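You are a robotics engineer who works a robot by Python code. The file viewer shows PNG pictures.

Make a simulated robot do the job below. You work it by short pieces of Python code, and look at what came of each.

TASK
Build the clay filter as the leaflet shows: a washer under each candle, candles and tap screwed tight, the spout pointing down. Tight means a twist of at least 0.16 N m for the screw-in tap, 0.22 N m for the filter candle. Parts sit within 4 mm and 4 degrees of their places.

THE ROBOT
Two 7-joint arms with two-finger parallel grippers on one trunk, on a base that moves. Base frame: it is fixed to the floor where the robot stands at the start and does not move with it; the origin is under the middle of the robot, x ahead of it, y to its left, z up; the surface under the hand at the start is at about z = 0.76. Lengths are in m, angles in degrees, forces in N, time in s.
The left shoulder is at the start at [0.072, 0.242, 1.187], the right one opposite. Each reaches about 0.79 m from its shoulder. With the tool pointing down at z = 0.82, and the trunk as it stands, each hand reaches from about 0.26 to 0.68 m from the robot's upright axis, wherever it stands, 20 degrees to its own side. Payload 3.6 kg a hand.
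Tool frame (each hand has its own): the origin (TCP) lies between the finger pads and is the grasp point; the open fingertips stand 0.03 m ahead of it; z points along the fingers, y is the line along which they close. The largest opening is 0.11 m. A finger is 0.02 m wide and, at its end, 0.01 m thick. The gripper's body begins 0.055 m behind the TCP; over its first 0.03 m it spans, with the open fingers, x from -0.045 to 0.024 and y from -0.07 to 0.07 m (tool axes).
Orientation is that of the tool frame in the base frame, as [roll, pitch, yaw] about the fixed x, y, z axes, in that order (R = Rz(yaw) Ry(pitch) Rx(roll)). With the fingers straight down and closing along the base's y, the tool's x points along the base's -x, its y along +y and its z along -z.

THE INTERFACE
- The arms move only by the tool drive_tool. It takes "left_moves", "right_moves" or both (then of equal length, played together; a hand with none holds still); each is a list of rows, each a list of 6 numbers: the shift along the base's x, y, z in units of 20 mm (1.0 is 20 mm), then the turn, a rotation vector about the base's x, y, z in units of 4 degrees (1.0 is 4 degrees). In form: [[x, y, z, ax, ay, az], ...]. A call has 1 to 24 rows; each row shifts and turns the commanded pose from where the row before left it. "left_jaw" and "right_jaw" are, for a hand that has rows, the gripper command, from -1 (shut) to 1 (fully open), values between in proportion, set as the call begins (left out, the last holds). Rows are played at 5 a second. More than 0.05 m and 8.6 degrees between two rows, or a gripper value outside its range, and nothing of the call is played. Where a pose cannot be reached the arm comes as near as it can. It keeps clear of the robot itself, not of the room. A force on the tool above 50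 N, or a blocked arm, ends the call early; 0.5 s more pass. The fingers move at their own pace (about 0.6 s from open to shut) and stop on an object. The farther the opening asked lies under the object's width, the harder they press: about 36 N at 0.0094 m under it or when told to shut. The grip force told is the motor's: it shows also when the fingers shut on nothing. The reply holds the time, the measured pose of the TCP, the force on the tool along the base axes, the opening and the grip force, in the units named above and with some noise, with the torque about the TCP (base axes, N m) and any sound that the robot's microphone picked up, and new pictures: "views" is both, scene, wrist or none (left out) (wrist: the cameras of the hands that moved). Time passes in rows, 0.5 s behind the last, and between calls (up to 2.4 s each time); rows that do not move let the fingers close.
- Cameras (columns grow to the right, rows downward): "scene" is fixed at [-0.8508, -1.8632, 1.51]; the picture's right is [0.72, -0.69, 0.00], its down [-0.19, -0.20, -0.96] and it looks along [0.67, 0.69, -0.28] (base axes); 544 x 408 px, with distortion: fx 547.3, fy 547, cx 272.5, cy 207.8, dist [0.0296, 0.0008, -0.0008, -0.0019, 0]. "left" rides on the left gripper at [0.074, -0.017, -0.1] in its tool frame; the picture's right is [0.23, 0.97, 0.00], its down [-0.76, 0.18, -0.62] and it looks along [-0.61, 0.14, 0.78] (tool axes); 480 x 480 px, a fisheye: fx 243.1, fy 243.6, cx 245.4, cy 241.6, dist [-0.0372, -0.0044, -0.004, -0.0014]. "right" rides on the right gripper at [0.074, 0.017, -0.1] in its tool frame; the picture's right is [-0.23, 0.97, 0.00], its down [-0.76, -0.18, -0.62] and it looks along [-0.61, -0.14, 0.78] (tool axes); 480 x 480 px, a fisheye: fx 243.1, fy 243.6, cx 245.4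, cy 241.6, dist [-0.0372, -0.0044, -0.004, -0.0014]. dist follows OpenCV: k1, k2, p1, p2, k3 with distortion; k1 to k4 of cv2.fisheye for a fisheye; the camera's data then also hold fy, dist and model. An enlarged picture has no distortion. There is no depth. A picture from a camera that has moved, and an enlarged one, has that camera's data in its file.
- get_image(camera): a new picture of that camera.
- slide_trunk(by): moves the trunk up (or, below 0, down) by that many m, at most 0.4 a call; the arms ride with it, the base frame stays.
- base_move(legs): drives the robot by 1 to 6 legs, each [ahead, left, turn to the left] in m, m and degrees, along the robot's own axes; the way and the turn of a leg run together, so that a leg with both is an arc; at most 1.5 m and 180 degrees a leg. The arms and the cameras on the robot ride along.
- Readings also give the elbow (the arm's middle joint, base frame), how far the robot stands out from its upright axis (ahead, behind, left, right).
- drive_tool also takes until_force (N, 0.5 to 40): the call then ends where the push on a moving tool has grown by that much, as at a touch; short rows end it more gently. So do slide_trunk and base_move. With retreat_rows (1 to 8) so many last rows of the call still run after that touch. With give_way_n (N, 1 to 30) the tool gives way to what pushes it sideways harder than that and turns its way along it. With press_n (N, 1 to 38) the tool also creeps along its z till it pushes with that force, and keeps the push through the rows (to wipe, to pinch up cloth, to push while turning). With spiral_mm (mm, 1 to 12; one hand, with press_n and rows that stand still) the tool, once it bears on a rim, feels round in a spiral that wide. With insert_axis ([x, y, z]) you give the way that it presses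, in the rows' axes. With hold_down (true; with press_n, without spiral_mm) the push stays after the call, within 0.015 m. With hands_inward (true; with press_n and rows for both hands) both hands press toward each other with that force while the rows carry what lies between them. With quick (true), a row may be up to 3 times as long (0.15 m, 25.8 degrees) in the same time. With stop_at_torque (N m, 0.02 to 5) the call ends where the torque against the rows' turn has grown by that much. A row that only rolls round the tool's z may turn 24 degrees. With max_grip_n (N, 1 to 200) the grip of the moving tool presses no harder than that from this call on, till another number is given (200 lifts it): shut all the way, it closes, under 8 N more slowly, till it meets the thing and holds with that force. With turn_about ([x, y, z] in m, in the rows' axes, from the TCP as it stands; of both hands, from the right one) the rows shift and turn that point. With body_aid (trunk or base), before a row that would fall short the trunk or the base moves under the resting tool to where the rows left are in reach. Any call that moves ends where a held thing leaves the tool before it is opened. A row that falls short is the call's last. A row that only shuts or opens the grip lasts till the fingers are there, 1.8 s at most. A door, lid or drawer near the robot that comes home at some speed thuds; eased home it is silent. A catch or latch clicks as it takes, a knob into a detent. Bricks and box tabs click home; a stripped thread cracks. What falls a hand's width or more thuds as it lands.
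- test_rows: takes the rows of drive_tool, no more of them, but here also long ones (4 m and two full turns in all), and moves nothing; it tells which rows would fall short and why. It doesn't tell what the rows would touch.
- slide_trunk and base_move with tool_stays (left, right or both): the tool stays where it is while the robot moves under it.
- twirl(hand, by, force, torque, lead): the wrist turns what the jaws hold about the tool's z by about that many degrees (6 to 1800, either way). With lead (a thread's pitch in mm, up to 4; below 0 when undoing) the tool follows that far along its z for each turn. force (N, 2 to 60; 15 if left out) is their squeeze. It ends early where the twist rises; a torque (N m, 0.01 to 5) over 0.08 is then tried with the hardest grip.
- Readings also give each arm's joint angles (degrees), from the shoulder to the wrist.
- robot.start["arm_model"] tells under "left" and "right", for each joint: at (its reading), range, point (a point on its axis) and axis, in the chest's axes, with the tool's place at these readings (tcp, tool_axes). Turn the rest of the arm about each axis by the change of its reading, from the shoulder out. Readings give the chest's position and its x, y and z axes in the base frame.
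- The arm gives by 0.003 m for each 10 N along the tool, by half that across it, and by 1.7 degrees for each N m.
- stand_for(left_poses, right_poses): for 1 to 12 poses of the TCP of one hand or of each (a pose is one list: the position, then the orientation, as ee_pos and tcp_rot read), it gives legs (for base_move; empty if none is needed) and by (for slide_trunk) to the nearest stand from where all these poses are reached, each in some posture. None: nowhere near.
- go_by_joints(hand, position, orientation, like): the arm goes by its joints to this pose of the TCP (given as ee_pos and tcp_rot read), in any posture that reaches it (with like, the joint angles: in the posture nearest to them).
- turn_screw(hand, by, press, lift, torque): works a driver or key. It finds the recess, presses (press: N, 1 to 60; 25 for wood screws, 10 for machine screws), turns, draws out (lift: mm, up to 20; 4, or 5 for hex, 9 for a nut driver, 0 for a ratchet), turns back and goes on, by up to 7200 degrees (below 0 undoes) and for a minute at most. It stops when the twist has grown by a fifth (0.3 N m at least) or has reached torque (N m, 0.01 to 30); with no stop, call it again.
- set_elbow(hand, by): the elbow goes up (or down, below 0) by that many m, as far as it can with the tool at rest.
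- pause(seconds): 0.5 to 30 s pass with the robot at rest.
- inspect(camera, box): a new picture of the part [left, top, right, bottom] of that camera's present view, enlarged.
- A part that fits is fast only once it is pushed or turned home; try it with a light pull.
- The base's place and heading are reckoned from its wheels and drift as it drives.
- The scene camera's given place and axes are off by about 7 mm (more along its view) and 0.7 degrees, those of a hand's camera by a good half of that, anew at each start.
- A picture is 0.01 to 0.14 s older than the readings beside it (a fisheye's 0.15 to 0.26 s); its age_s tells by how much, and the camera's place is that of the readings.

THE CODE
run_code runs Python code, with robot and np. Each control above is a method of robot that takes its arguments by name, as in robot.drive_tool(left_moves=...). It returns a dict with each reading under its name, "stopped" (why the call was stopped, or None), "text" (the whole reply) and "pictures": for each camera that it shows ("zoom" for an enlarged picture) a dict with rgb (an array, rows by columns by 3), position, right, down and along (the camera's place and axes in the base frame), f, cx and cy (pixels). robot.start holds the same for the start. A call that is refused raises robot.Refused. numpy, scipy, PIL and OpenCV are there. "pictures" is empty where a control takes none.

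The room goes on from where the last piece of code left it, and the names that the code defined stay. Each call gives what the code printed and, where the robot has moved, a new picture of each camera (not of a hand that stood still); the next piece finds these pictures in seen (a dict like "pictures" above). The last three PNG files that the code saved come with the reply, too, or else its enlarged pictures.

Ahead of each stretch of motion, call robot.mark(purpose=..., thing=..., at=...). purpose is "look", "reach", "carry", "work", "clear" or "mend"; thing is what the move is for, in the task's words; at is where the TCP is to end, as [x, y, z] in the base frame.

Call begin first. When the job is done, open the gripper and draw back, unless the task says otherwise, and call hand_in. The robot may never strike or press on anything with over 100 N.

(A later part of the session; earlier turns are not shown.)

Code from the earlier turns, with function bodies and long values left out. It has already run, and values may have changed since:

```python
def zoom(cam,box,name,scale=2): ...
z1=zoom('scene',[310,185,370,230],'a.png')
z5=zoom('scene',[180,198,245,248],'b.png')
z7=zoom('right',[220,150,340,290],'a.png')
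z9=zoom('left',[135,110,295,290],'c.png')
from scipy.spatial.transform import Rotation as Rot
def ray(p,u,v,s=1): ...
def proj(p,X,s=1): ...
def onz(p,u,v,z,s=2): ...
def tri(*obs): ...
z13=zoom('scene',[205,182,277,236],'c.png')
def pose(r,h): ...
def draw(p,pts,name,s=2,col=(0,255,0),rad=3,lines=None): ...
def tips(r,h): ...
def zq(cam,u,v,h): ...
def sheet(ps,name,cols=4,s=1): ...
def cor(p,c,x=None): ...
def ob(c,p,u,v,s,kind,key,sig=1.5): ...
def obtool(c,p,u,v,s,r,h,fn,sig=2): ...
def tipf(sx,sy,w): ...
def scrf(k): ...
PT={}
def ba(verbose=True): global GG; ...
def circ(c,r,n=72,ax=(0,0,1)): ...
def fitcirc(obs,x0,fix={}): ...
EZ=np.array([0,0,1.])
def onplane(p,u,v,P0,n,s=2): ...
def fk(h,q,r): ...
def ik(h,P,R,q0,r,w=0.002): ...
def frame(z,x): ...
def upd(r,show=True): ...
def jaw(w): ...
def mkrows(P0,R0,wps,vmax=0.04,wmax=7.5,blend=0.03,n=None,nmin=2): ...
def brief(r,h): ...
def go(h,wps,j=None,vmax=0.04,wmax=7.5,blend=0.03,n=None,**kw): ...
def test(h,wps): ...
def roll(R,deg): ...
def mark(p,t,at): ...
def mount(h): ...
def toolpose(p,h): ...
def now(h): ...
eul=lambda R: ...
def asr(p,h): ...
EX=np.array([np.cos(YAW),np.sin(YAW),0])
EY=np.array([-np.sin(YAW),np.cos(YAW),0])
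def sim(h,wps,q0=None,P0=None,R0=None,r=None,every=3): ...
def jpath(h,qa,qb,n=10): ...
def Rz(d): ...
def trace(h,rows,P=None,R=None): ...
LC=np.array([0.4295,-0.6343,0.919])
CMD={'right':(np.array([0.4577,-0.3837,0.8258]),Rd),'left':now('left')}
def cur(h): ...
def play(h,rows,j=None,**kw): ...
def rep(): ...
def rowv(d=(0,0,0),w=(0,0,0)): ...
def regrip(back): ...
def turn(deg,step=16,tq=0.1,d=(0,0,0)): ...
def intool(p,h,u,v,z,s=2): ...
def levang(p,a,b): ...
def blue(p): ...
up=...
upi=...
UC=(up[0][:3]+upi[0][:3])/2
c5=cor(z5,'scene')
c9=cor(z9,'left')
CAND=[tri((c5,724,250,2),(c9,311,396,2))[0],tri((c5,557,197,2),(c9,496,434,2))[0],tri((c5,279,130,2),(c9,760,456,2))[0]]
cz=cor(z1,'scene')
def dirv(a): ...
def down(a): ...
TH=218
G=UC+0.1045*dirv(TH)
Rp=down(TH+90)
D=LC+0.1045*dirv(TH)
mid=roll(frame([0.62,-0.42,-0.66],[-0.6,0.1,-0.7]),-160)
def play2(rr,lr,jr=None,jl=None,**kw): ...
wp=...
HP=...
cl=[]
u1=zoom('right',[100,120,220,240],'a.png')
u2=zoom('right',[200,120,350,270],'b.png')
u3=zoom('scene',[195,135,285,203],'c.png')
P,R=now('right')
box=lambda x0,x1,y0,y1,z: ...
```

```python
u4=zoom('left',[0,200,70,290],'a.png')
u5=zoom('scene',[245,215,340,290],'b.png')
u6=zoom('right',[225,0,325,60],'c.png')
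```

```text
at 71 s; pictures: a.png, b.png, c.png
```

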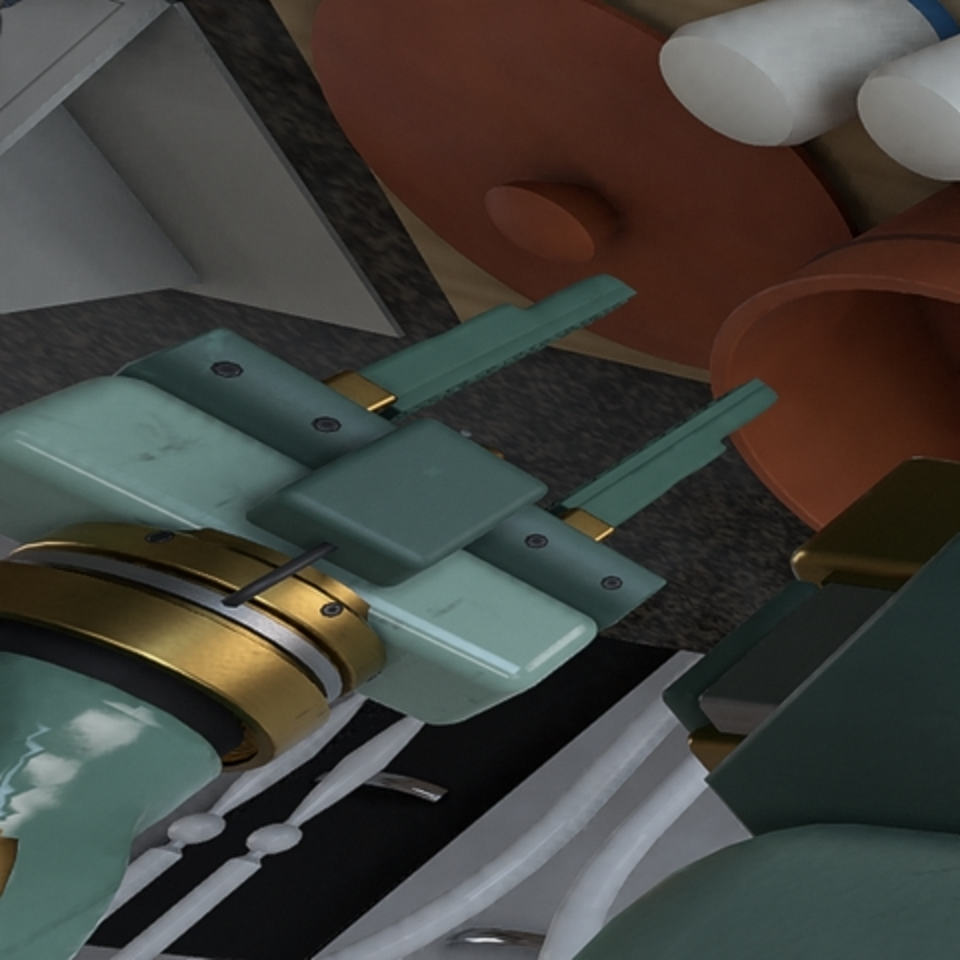

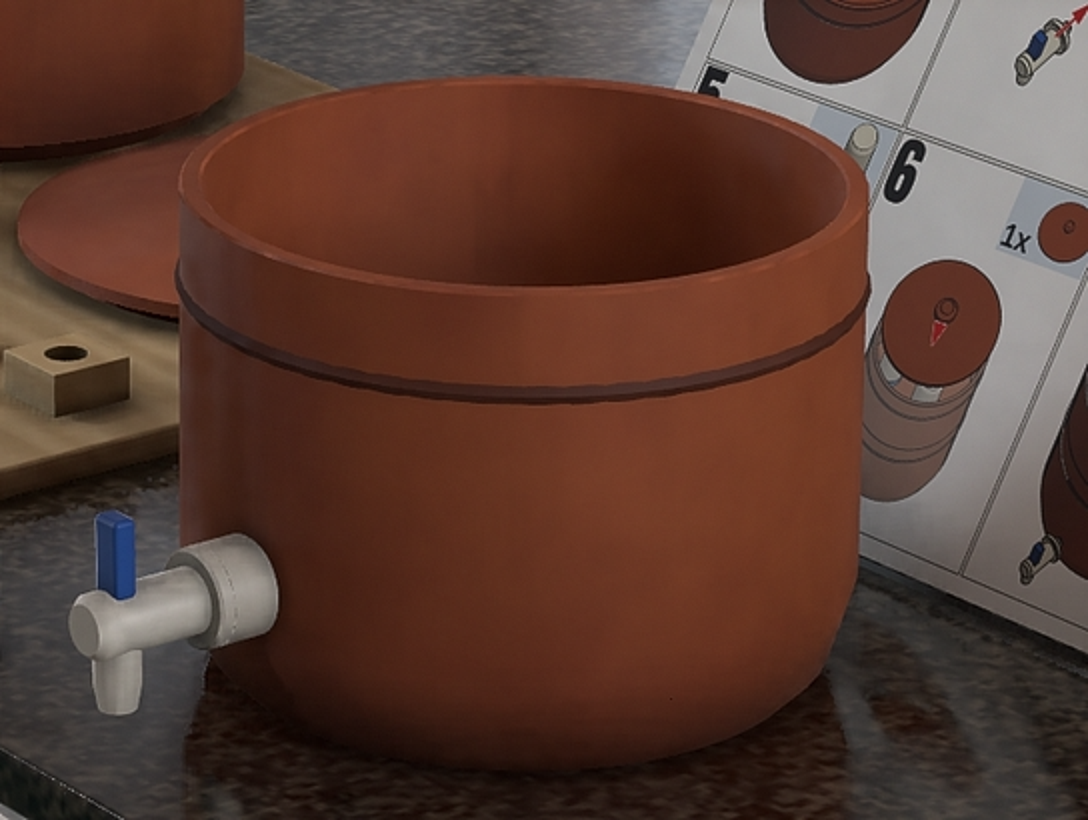

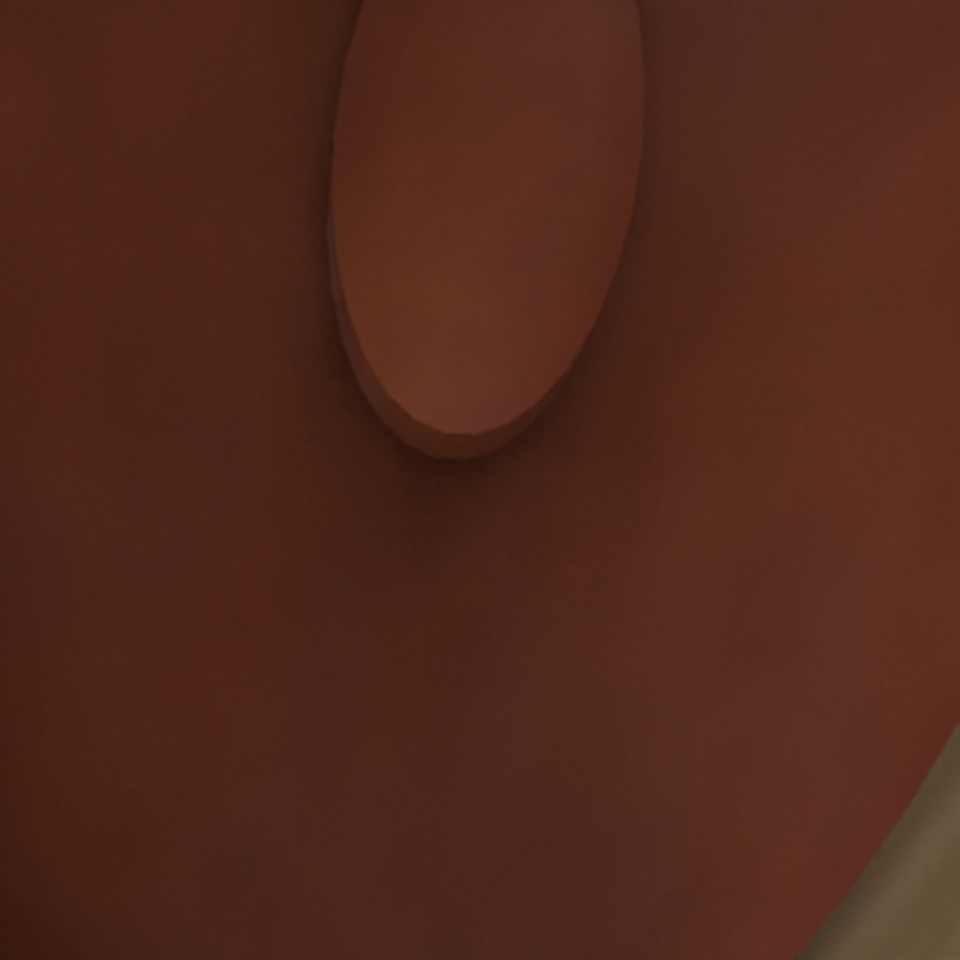

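```python
for k,(a,b) in dict(st0=((258,363),(453,745)),st2=((782,376),(399,609)),st1=((609,757),(575,659))).items():
    ob('right',u1,*a,2,'w',k,2);ob('left',z9,*b,2,'w',k,2)
ob('right',u2,910,264,2,'w','peg3',2)
ob('left',u4,539,223,2,'w','knob',3);ob('right',z7,536,789,2,'w','knob',3)
ba()
cu=cor(u1,'right')
for k,(u,v) in dict(st0=(294,338),st2=(795,349),st1=(626,721)).items():
    o,d=ray(cu,u,v,2);t=((PT[k]-o)[:2]@d[:2])/(d[:2]@d[:2]);print(k,'base z',(o+t*d)[2], PT[k]-UC,np.degrees(np.arctan2(*(PT[k]-UC)[1::-1])))
print('stud dia',np.linalg.norm(onz(cu,752,376,.803)-onz(cu,813,376,.803)),np.linalg.norm(onz(cu,760,345,.787)-onz(cu,830,358,.787)))
r=go('right',[(G+[0,0,-.001],Rp)],vmax=0.025)
if not r['stopped']:
    r=play('right',[rowv()],j=-1)
```

```text
scene [ 0.0047  0.0032 -0.002   0.0023  0.0024 -0.0042] [0.0024 0.0014 0.0018 0.0007 0.0011 0.0007]
right [-0.0013 -0.0028  0.0035 -0.0038  0.0039  0.0047] [0.0002 0.0003 0.0006 0.0011 0.0012 0.0013]
left [0.0021 0.0003 0.0039 0.0018 0.0055 0.0065] [0.0002 0.0003 0.0007 0.0011 0.001  0.0011]
[-0.2186 -0.2957 -0.1181  0.4394  0.0097  0.0001  0.0297  0.0226  0.0459  0.0252 -0.0627]
bc1 [ 0.3894 -0.4202  0.7695] [0.0005 0.0004 0.0006]
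bc2 [0.4461 0.0531 0.7694] [0.0009 0.001  0.0009]
knob [ 0.6277 -0.3268  0.8172] [0.0018 0.0012 0.0018]
leaf [ 0.5814 -0.4982  0.7605] [0.002  0.0022 0.0031]
peg1 [ 0.4566 -0.3136  0.7897] [0.0005 0.0004 0.0007]
peg2 [ 0.463  -0.2588  0.7897] [0.0006 0.0005 0.0007]
peg3 [ 0.47   -0.2044  0.7898] [0.0005 0.0004 0.0007]
sock [ 0.3051 -0.6213  0.8092] [0.0009 0.0007 0.0006]
spout [ 0.4307 -0.3808  0.8193] [0.0005 0.0004 0.0007]
st0 [ 0.7205 -0.0986  0.8041] [0.0011 0.0011 0.0023]
st1 [ 0.6485 -0.0453  0.8052] [0.0007 0.0011 0.0017]
st2 [ 0.6377 -0.1345  0.8055] [0.0006 0.0007 0.002 ]
tap [ 0.4583 -0.3843  0.8312] [0.0005 0.0004 0.0007]
wA [ 0.4594 -0.1603  0.7758] [0.0006 0.0007 0.0008]
wB [ 0.454  -0.0607  0.7757] [0.0008 0.0009 0.0008]
rms 0.8523367289181111 [(np.int64(19), 'scene', (0, 2), np.float64(3.1)), (np.int64(20), 'scene', (1, 5), np.float64(4.6))]
st0 base z 0.790114555648801 [ 0.0517 -0.0058 -0.0947] -6.38141382979142
st2 base z 0.7901692345789055 [-0.0311 -0.0417 -0.0934] -126.6926641711797
st1 base z 0.7906238039892701 [-0.0203  0.0476 -0.0936] 113.118922569249
stud dia 0.01066163692746746 0.012760875198189102
t 72.5 stop None P [0.5852, -0.1587, 0.8599] [-179.9, 0.2, -52.1] F [0.1, 0.7, -0.1] T [-0.04, 0.02, 0.0] w 0.0398 0.0 q [64.1, 16.1, -50.7, 65.8, 90.2, -121.6, -51.3] el [0.3374, -0.3077, 1.028] {"right joints allow a turn about the tool's z of": [220.0, -120.0]}
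   now [ 0.5862 -0.1591  0.8591] err [-0.0003 -0.002   0.0011] [ 0.21 -0.02 -0.01]
t 73.0 stop None P [0.5859, -0.1577, 0.8589] [180.0, 0.3, -52.0] F [0.3, 1.6, -0.6] T [0.05, -0.29, 0.08] w 0.0057 35.8 q [64.2, 15.9, -50.8, 65.7, 90.3, -121.7, -51.3] el [0.3374, -0.3077, 1.028] {'left_mean force': [0.03, -0.12, 0.23], 'right_mean force': [0.45, 0.3, -0.16], "right joints allow a turn about the tool's z of": [220.0, -120.0]}
   now [ 0.5858 -0.1579  0.8589] err [-0.0006 -0.0008  0.0009] [0.18 0.11 0.01]
at 73 s; pictures: scene, right
```

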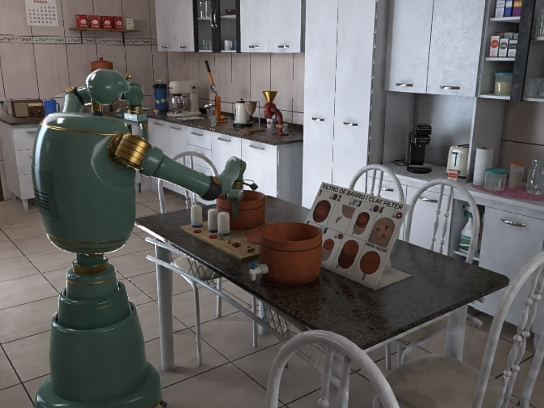

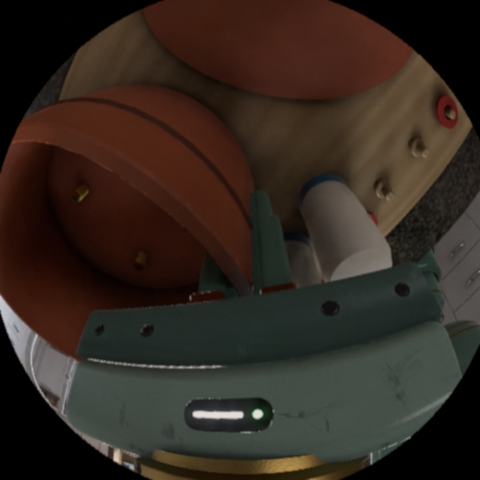

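```python
Pu,Ru_=now('right')
v0=zoom('right',[60,170,170,280],'a.png')
mark('carry','upper pot',D)
r=play('right',[rowv([0,0,d]) for d in(.002,.004,.005,.006,.006,.005,.002)]+[rowv()]*2)
v1=zoom('right',[60,170,170,280],'b.png')
v2=zoom('scene',[205,175,281,232],'c.png')
P,R=now('right');Cn=P+R@Ru_.T@(UC-Pu);an=R@Ru_.T@EZ
print(Cn,an)
draw(cor(v2,'scene'),None,'c.png',lines=[circ(Cn,.1078,ax=an),circ(Cn-.119*an,.1078,ax=an)])
```

```text
t 74.9 stop None P [0.5849, -0.1581, 0.8887] [179.9, 0.1, -51.9] F [-4.2, -1.1, -0.1] T [-0.06, 0.05, 0.16] w 0.0057 35.8 q [66.6, 16.9, -50.9, 68.3, 95.6, -126.9, -46.6] el [0.3399, -0.311, 1.04] {'left_mean force': [0.35, 0.05, -0.18], 'right_mean force': [-2.23, -0.21, 0.31], "right joints allow a turn about the tool's z of": [220.0, -120.0]}
   now [ 0.5853 -0.1587  0.8881] err [-0.0012 -0.0015  0.0001] [0.1  0.06 0.11]
[ 0.6681 -0.0934  0.928 ] [-0.0008  0.0013  1.    ]
at 75 s; pictures: scene, right, a.png, b.png, c.png
```

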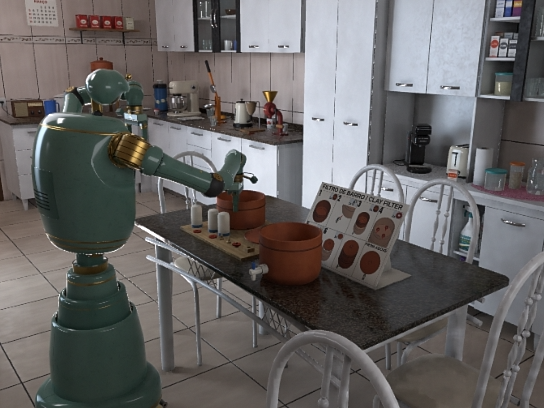

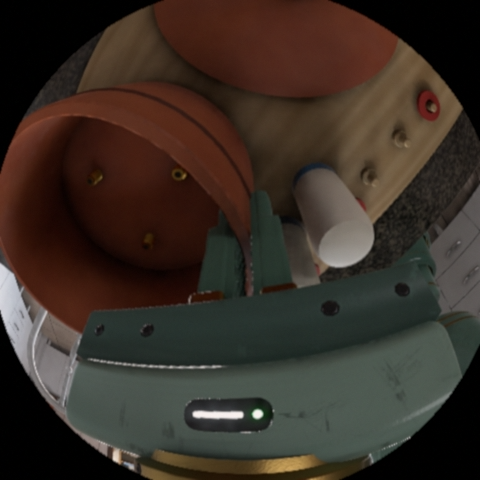

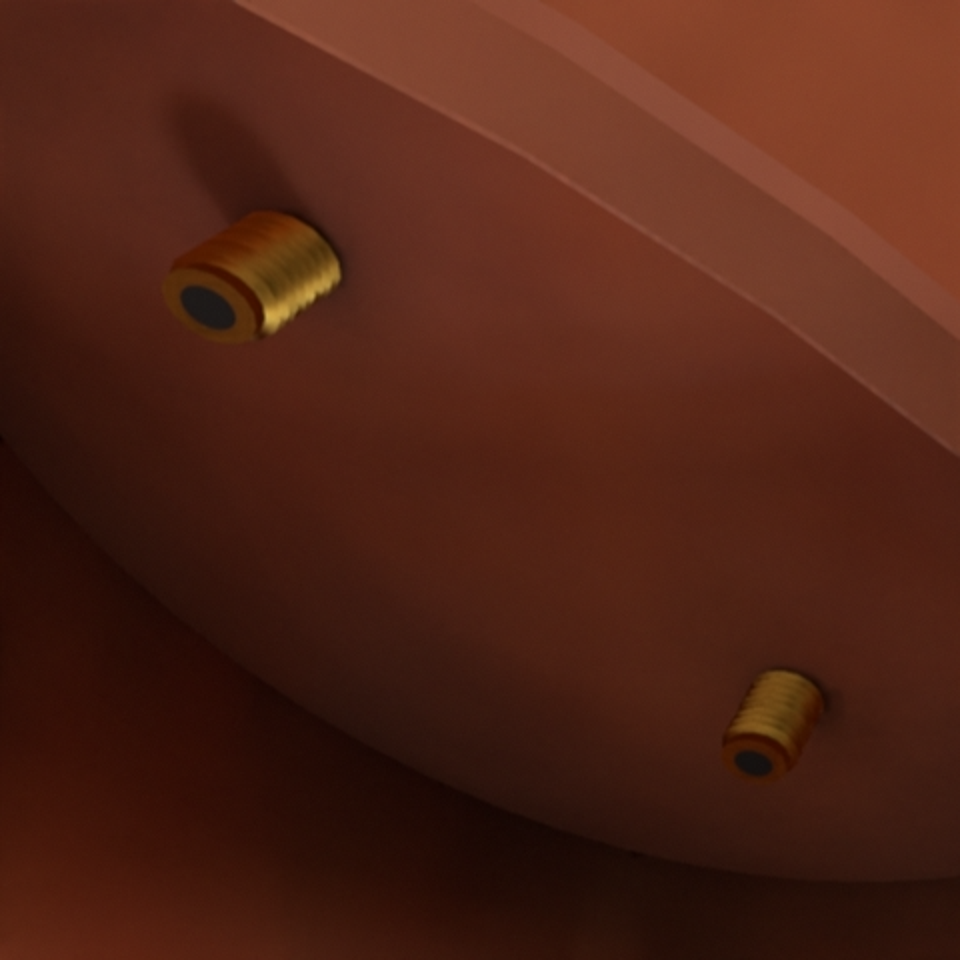

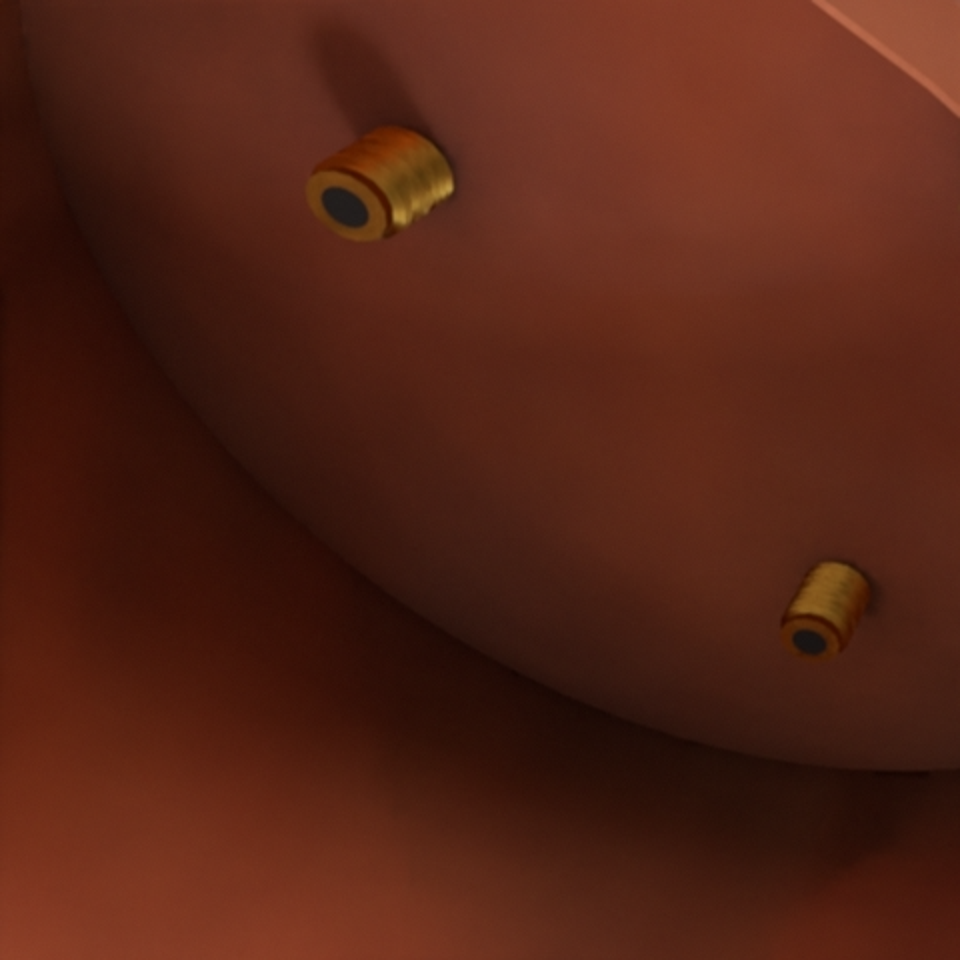

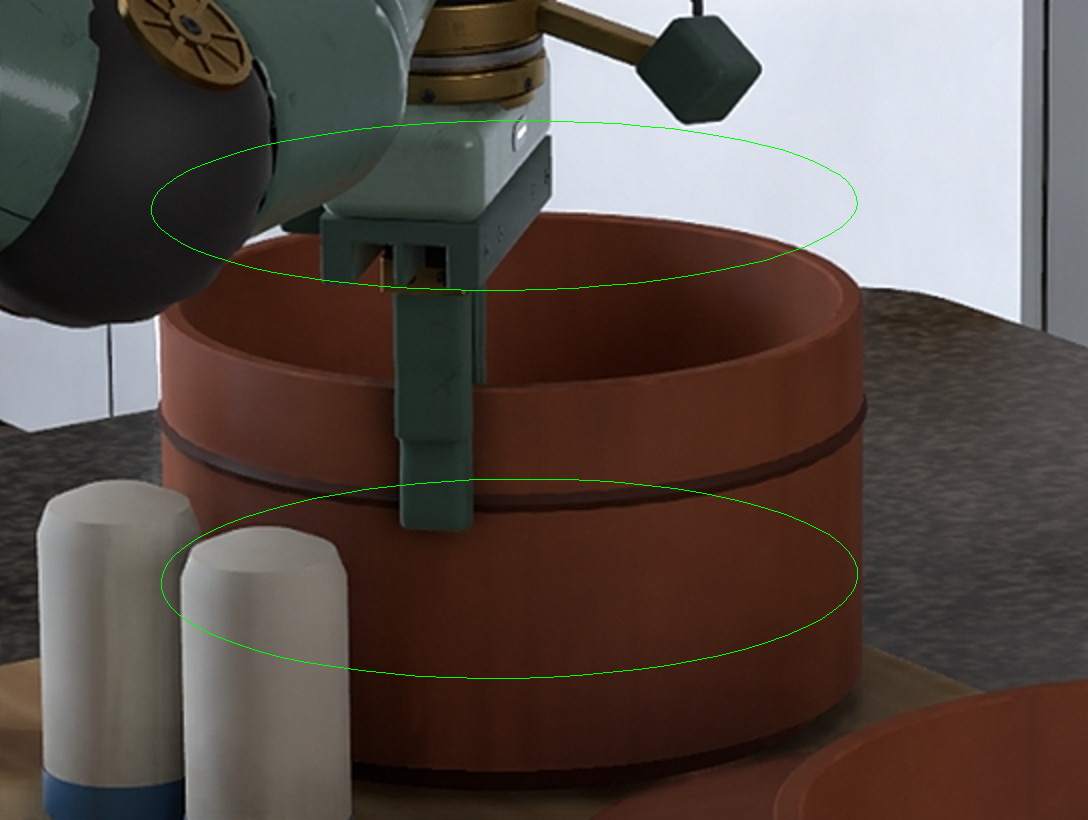

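```python
print(r['text'])
for i in range(2):
    r=upd(robot.pause(seconds=0.5),False);brief(r,'right')
v3=zoom('right',[195,185,305,305],'a.png')
v4=zoom('right',[70,150,200,270],'b.png')
c=cor(v1,'right');print(onz(c,345,207,.805)-PT['st0'],onz(c,809,642,.805)-PT['st1'])
c=cor(v0,'right');print(onz(c,208,307,.805)-PT['st0'],onz(c,754,764,.805)-PT['st1'])
draw(cor(v4,'right'),[PT[k] for k in('st0','st1','st2')],'b.png')
v5=zoom('left',[5,170,105,270],'c.png')
```

```text
t: 74.9
left_ee_pos: [0.3686, 0.2397, 1.15]
left_tcp_rot: [179.9, 0.0, -180.0]
left_wrist_force: [-0.4, 0.2, 0.1]
left_mean force: [0.35, 0.05, -0.18]
left_torque: [-0.01, 0.0, -0.01]
left_grip_width: 0.1097
left_gripper_force: 0.0
left_joint angles: [140.4, 56.8, -106.5, 124.1, -98.9, 114.7, -153.1]
left_elbow: [0.2219, 0.4882, 1.3066]
right_ee_pos: [0.5849, -0.1581, 0.8887]
right_tcp_rot: [179.9, 0.1, -51.9]
right_wrist_force: [-4.2, -1.1, -0.1]
right_mean force: [-2.23, -0.21, 0.31]
right_torque: [-0.06, 0.05, 0.16]
right_grip_width: 0.0057
right_gripper_force: 35.8
right_joint angles: [66.6, 16.9, -50.9, 68.3, 95.6, -126.9, -46.6]
right_elbow: [0.3399, -0.311, 1.04]
right joints allow a turn about the tool's z of: [220.0, -120.0]
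trunk travel left (down, up): [-0.301, 0.462]
robot x, y, heading: [-0.0036, 0.0003, 0.1]
stands out: [0.644, 0.27, 0.555, 0.39]
chest position: [0.0522, 0.0008, 1.1883]
chest axes: [[0.9891, -0.0001, -0.1474], [0.0, 1.0, 0.0], [0.1474, 0.0, 0.9891]]
t 75.4 stop None P [0.5849, -0.1581, 0.8887] [179.9, 0.1, -51.9] F [-3.9, -0.7, 0.2] T [-0.12, 0.04, 0.1] w 0.0058 35.3 q [66.6, 16.9, -50.9, 68.3, 95.7, -126.9, -46.6] el [0.3399, -0.311, 1.04] {'left_mean force': [-0.25, -0.22, -0.08], 'right_mean force': [-3.48, -0.53, 0.24]}
t 75.9 stop None P [0.5849, -0.1581, 0.8887] [179.9, 0.1, -51.9] F [-3.0, -0.4, 0.3] T [-0.07, 0.08, 0.1] w 0.0058 35.9 q [66.6, 16.9, -50.9, 68.3, 95.7, -126.9, -46.6] el [0.3399, -0.311, 1.04] {'left_mean force': [-0.04, 0.05, -0.04], 'right_mean force': [-3.31, -0.29, -0.07]}
[-0.0024 -0.003   0.0009] [-0.0022 -0.0023 -0.0002]
[-0.0027 -0.0019  0.0009] [-0.0025 -0.0011 -0.0002]
at 76 s; pictures: scene, a.png, b.png, c.png
```

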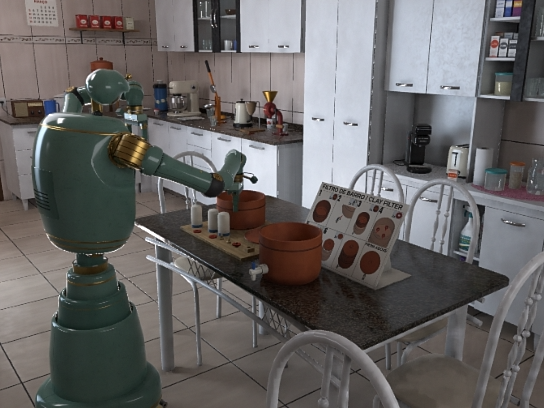

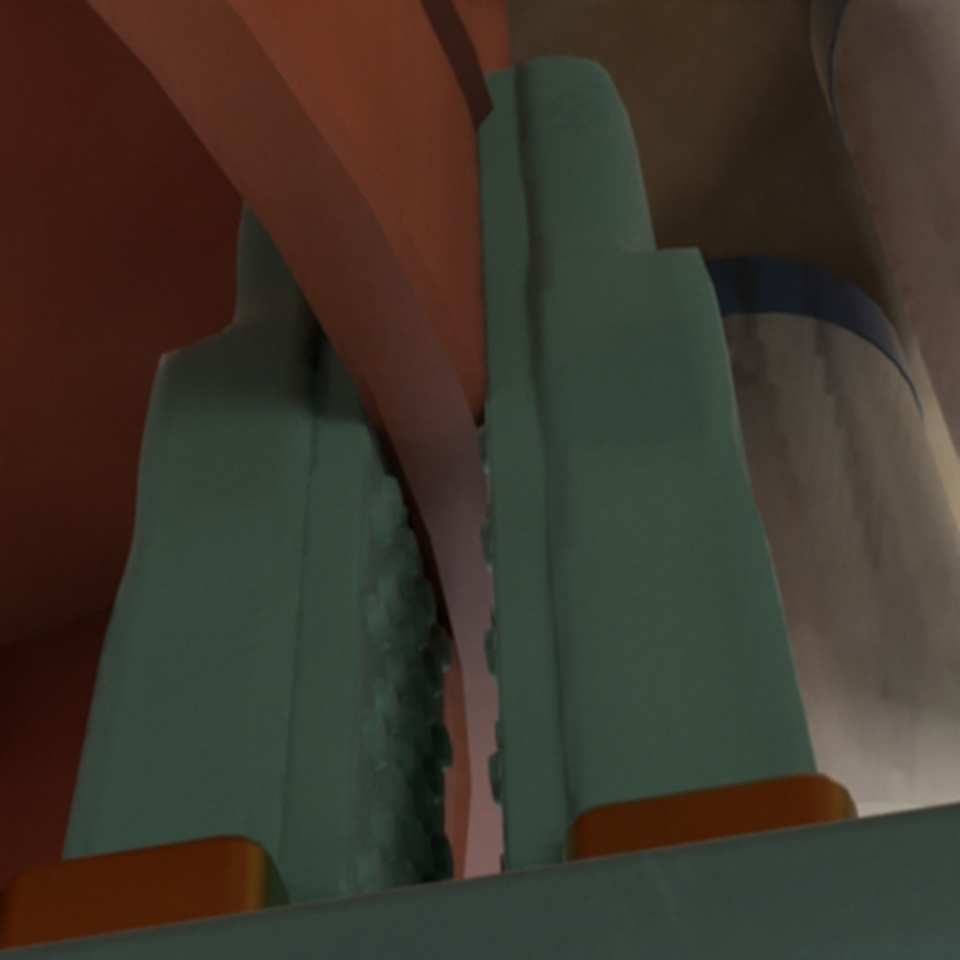

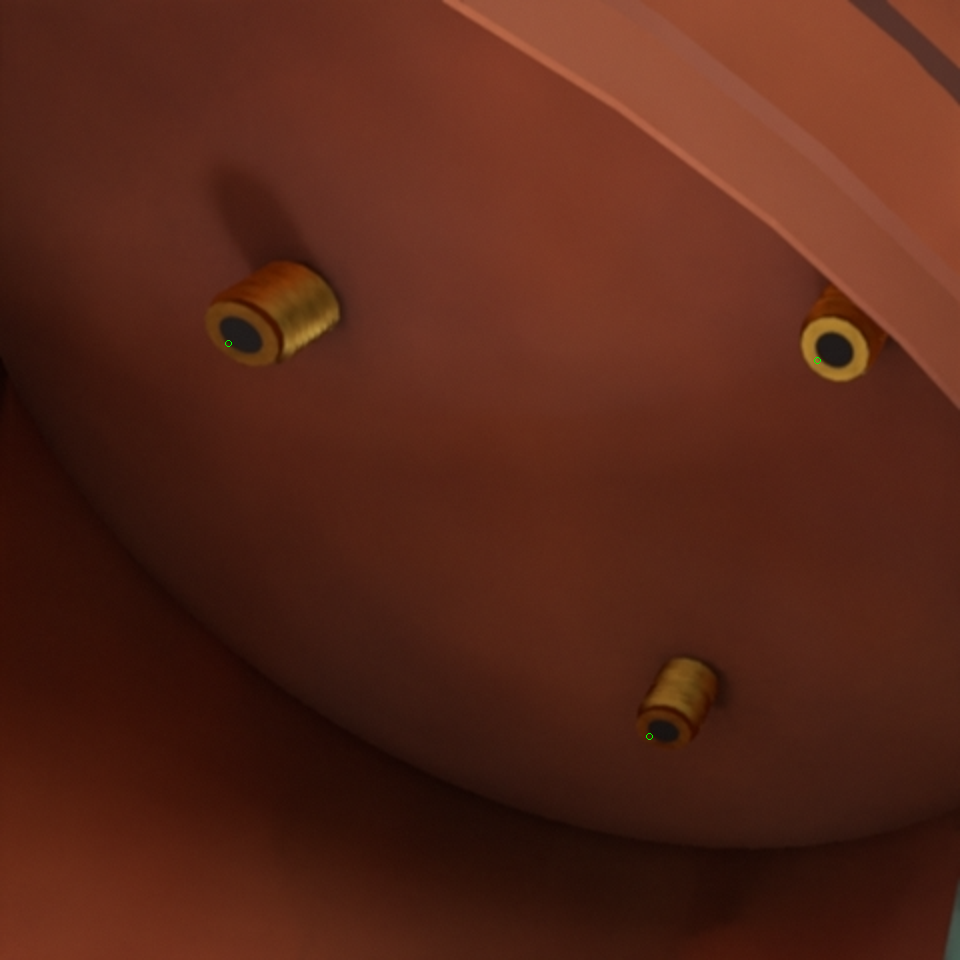

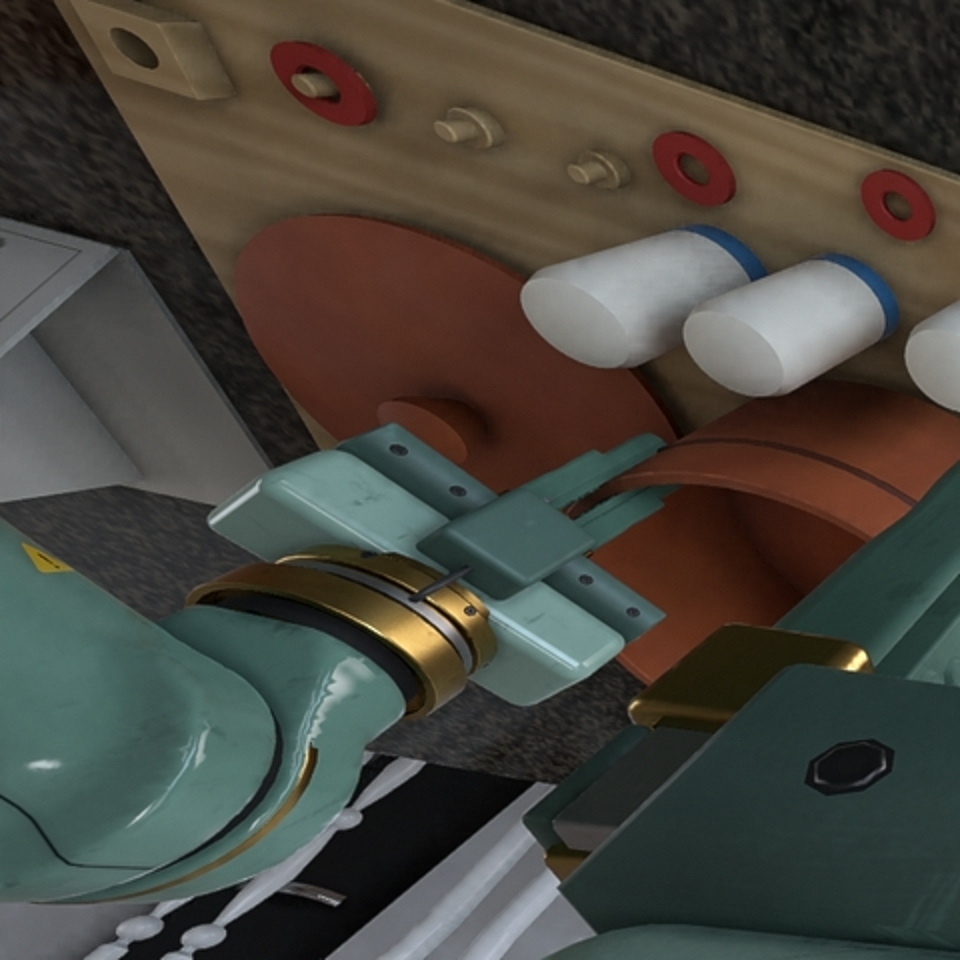

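```python
mark('mend','upper pot',G)
r=play('right',[rowv([0,0,-.002])]*4,until_force=6);print(r['text'])
```

```text
t 77.2 stop stopped in row 4 (right hand): the force on the tool changed by as much as was asked; the commanded pose now lies on the row's line, as far along as the tool got P [0.585, -0.1582, 0.8887] [179.9, 0.1, -51.8] F [-4.0, -1.8, 0.8] T [-0.05, 0.01, 0.01] w 0.0058 35.9 q [66.7, 16.9, -50.9, 68.2, 95.6, -126.9, -46.7] el [0.3398, -0.3132, 1.0383] {"right joints allow a turn about the tool's z of": [220.0, -120.0], 'stopped in row 4 (right hand)': "the force on the tool changed by as much as was asked; the commanded pose now lies on the row's line, as far along as the tool got"}
   now [ 0.5854 -0.1587  0.8881] err [-0.001  -0.0016  0.0081] [0.09 0.07 0.17]
   (command reset)
t: 77.2
left_ee_pos: [0.3667, 0.2389, 1.1495]
left_tcp_rot: [179.9, 0.0, -180.0]
left_wrist_force: [-0.2, -0.2, 0.0]
left_torque: [0.0, 0.01, -0.02]
left_grip_width: 0.1097
left_gripper_force: 0.0
left_joint angles: [140.4, 56.8, -106.5, 124.1, -98.9, 114.7, -153.1]
left_elbow: [0.2219, 0.4882, 1.3066]
right_ee_pos: [0.585, -0.1582, 0.8887]
right_tcp_rot: [179.9, 0.1, -51.8]
right_wrist_force: [-4.0, -1.8, 0.8]
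right_torque: [-0.05, 0.01, 0.01]
right_grip_width: 0.0058
right_gripper_force: 35.9
right_joint angles: [66.7, 16.9, -50.9, 68.2, 95.6, -126.9, -46.7]
right_elbow: [0.3398, -0.3132, 1.0383]
right joints allow a turn about the tool's z of: [220.0, -120.0]
trunk travel left (down, up): [-0.301, 0.463]
robot x, y, heading: [-0.0036, 0.0003, 0.1]
stands out: [0.644, 0.27, 0.555, 0.389]
chest position: [0.052, 0.0008, 1.1883]
chest axes: [[0.9891, 0.0, -0.1472], [0.0, 1.0, 0.0], [0.1472, 0.0, 0.9891]]
stopped in row 4 (right hand): the force on the tool changed by as much as was asked; the commanded pose now lies on the row's line, as far along as the tool got
at 77 s; pictures: scene
```

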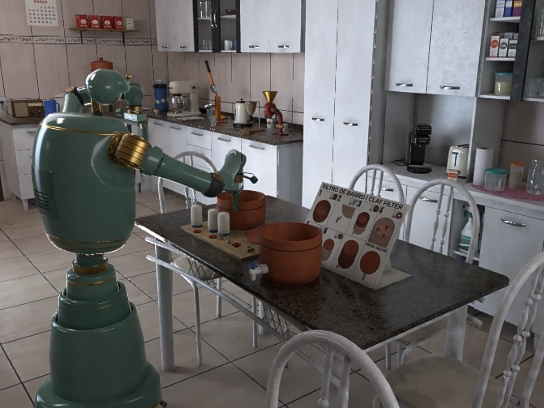

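```python
UC2=UC+np.array([-0.002,-0.002,0])
GL=UC2+0.1045*dirv(38);GL[2]=0.859
GR=UC2+0.1045*dirv(218);GR[2]=0.859
pl=lambda P,R:[float(a) for a in list(P)+list(eul(R))]
print(robot.stand_for(left_poses=[pl(GL,Rp),pl(GL+[0,0,.18],Rp)],right_poses=[pl(GR,Rp),pl(GR+[0,0,.18],Rp)])['text'])
CMD['right']=(np.array([0.5865,-0.1572,0.8881]),Rp)
mark('mend','upper pot',GR)
r=play('right',[rowv(),rowv([0,0,-.008]),rowv([-.001,-.001,-.012]),rowv([0,0,-.008])],j=jaw(0.045))
mark('reach','upper pot',GL)
r=upd(robot.base_move(legs=[[0.096,-0.013,-20]],tool_stays='right'))
```

```text
legs: [[0.15, -0.075, 0.0], [0.0, 0.0, -15.0]]
by: -0.1
t 79.0 stop None P [0.5833, -0.1583, 0.8602] [179.8, 0.2, -51.8] F [-0.3, -0.6, -0.2] T [0.01, 0.03, 0.0] w 0.0446 0.1 q [64.3, 16.1, -51.0, 66.1, 90.7, -121.9, -51.0] el [0.3322, -0.3064, 1.0306] {"right joints allow a turn about the tool's z of": [220.0, -120.0]}
   now [ 0.5841 -0.1589  0.8597] err [-0.0014 -0.0007 -0.0004] [0.09 0.14 0.3 ]
t: 82.5
left_ee_pos: [0.518, 0.0683, 1.1503]
left_tcp_rot: [-179.9, 0.0, 159.8]
left_wrist_force: [-0.3, 0.1, -0.4]
left_torque: [-0.01, -0.02, -0.01]
left_grip_width: 0.1097
left_gripper_force: 0.0
left_joint angles: [140.4, 56.7, -106.6, 124.1, -98.9, 114.7, -153.1]
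left_elbow: [0.4682, 0.3516, 1.3086]
right_ee_pos: [0.5826, -0.1597, 0.8608]
right_tcp_rot: [180.0, 0.1, -52.3]
right_wrist_force: [-0.2, 0.1, -0.4]
right_torque: [-0.04, 0.01, 0.0]
right_grip_width: 0.0446
right_gripper_force: 0.1
right_joint angles: [64.4, -5.6, -61.6, 65.0, 88.3, -123.5, -47.2]
right_elbow: [0.3374, -0.3203, 1.028]
trunk travel left (down, up): [-0.3, 0.463]
robot x, y, heading: [0.091, -0.0248, -20.0]
stands out: [0.585, 0.324, 0.556, 0.299]
chest position: [0.1399, -0.047, 1.1866]
chest axes: [[0.9281, -0.3417, -0.1477], [0.3454, 0.9385, -0.0006], [0.1388, -0.0505, 0.989]]
at 83 s; pictures: scene, right, left
```

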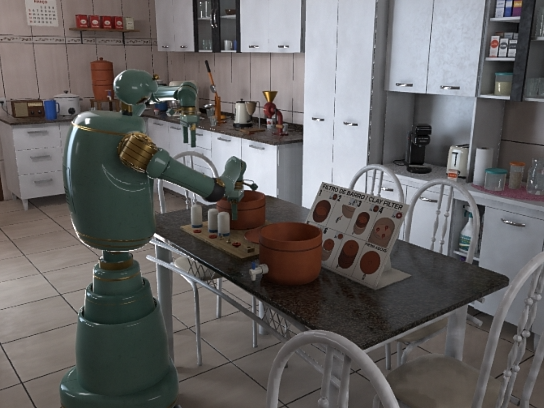

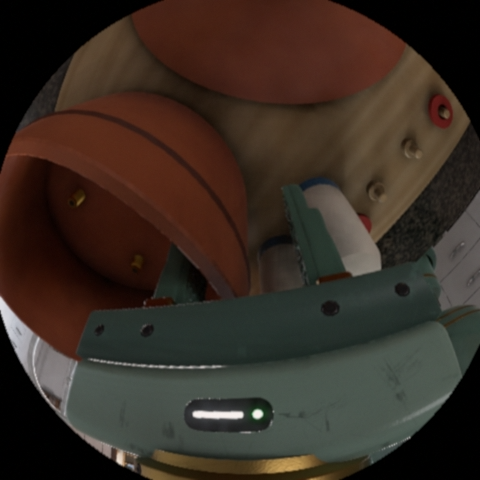

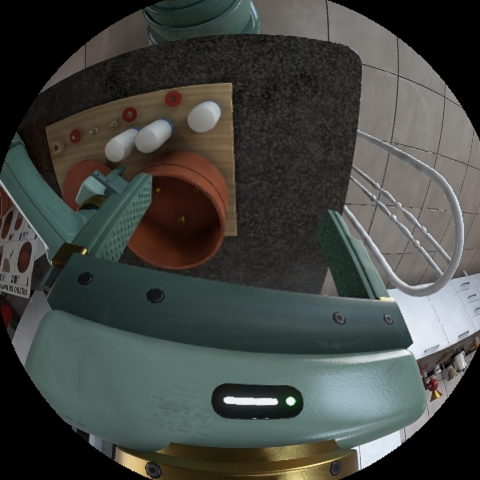

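```python
CMD['right']=now('right');CMD['left']=now('left')
w1=zoom('left',[105,70,255,230],'a.png');draw(cor(w1,'left'),[PT[k] for k in('wA','wB','bc2','peg3','st0','st1','st2')],'a.png')
print({k:proj(cor(w1,'left'),PT[k],2)[0].round(0) for k in('wA','wB','bc2','peg3','st0','st1','st2')})
w2=zoom('right',[60,170,170,280],'b.png')
test('left',[(np.array([0.66,0.04,1.03]),down(250)),(GL+[0,0,.1],Rp),(GL,None),(GL+[0,0,.13],None),(GL+[-.148,-.119,.18],None)])
test('right',[(GR+[0,0,.13],None),(GR+[-.148,-.119,.18],None)])
```

```text
{'wA': array([310., 404.]), 'wB': array([531., 353.]), 'bc2': array([799., 285.]), 'peg3': array([208., 453.]), 'st0': array([616., 932.]), 'st1': array([675., 807.]), 'st2': array([501., 808.])}
left hand would fall short: row 5 (row 5: the arm would meet the other arm; short by 0.103 m and 0.0 degrees; the last pose is in reach with the trunk moved by -0.1 m; with body_aid the robot looks for a place from which the rows are in reach)
every row is in reach
at 83 s; pictures: scene, a.png, b.png
```

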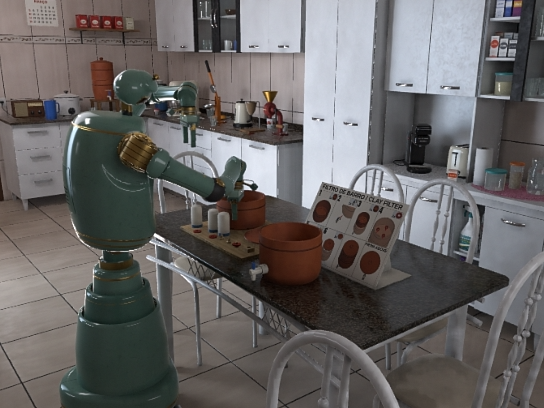

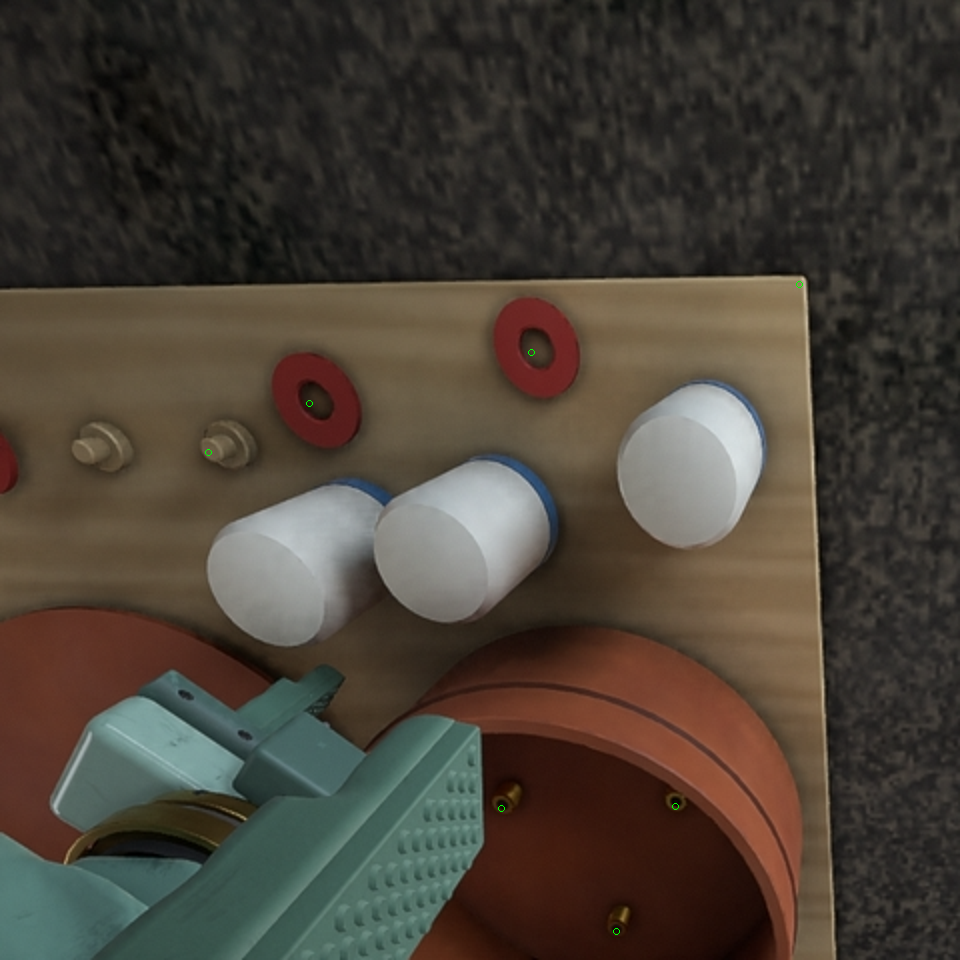

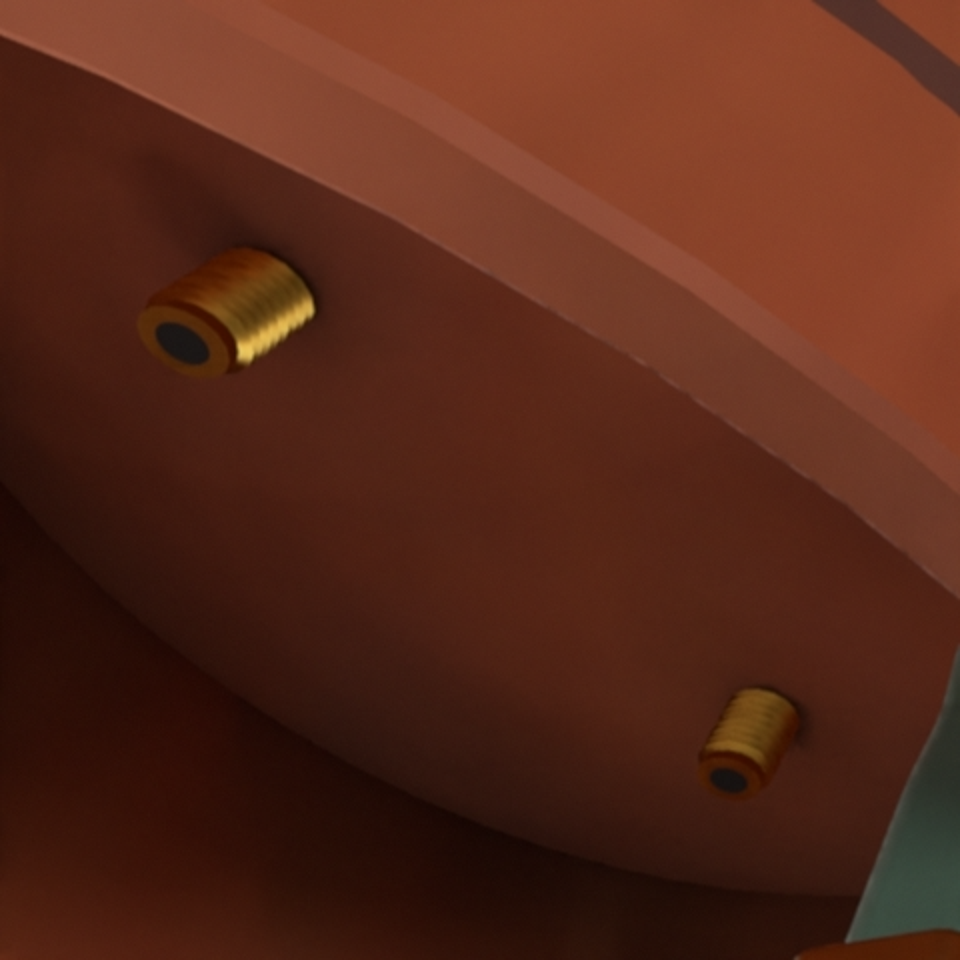

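```python
c=cor(w2,'right');d0=onz(c,182,344,.805)-PT['st0'];d1=onz(c,729,780,.805)-PT['st1'];print(d0,d1)
c=cor(w1,'left');print([onz(c,u,v,.805)-PT[k] for k,(u,v) in dict(st0=(616,927),st1=(676,801),st2=(502,803)).items()])
print([onz(c,u,v,PT[k][2])-PT[k] for k,(u,v) in dict(wA=(315,401),wB=(536,348),bc2=(804,277),peg3=(212,449)).items()])
r=go('left',[(np.array([0.66,0.04,1.03]),down(250)),(GL+[0,0,.09],Rp)],j=jaw(0.04),blend=0.06)
w3=zoom('left',[190,110,400,290],'a.png');draw(cor(w3,'left'),[PT[k] for k in('st0','st1','st2')],'a.png',lines=[circ(UC2,.1078),circ(UC2,.1012)])
```

```text
[-0.0013  0.0018  0.0009] [-0.0016  0.0012 -0.0002]
[array([-0.0037,  0.0011,  0.0009]), array([-0.003 ,  0.0011, -0.0002]), array([-0.0027,  0.0012, -0.0005])]
[array([-0.0007,  0.0028,  0.    ]), array([-0.0013,  0.0026,  0.    ]), array([-0.0023,  0.0023,  0.    ]), array([-0.001 ,  0.0023,  0.    ])]
t 87.6 stop None P [0.7494, -0.0309, 0.949] [-180.0, 0.2, -52.1] F [-0.4, 0.2, 0.0] T [-0.02, 0.02, -0.03] w 0.0403 0.1 q [99.4, 26.7, -101.8, 60.0, -113.0, 97.0, -28.6] el [0.5545, 0.177, 1.1825] {"left joints allow a turn about the tool's z of": [140.0, -220.0]}
   now [ 0.7485 -0.0303  0.9489] err [-0.0006  0.0002 -0.0001] [0.14 0.1  0.04]
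at 88 s; pictures: scene, left, a.png
```

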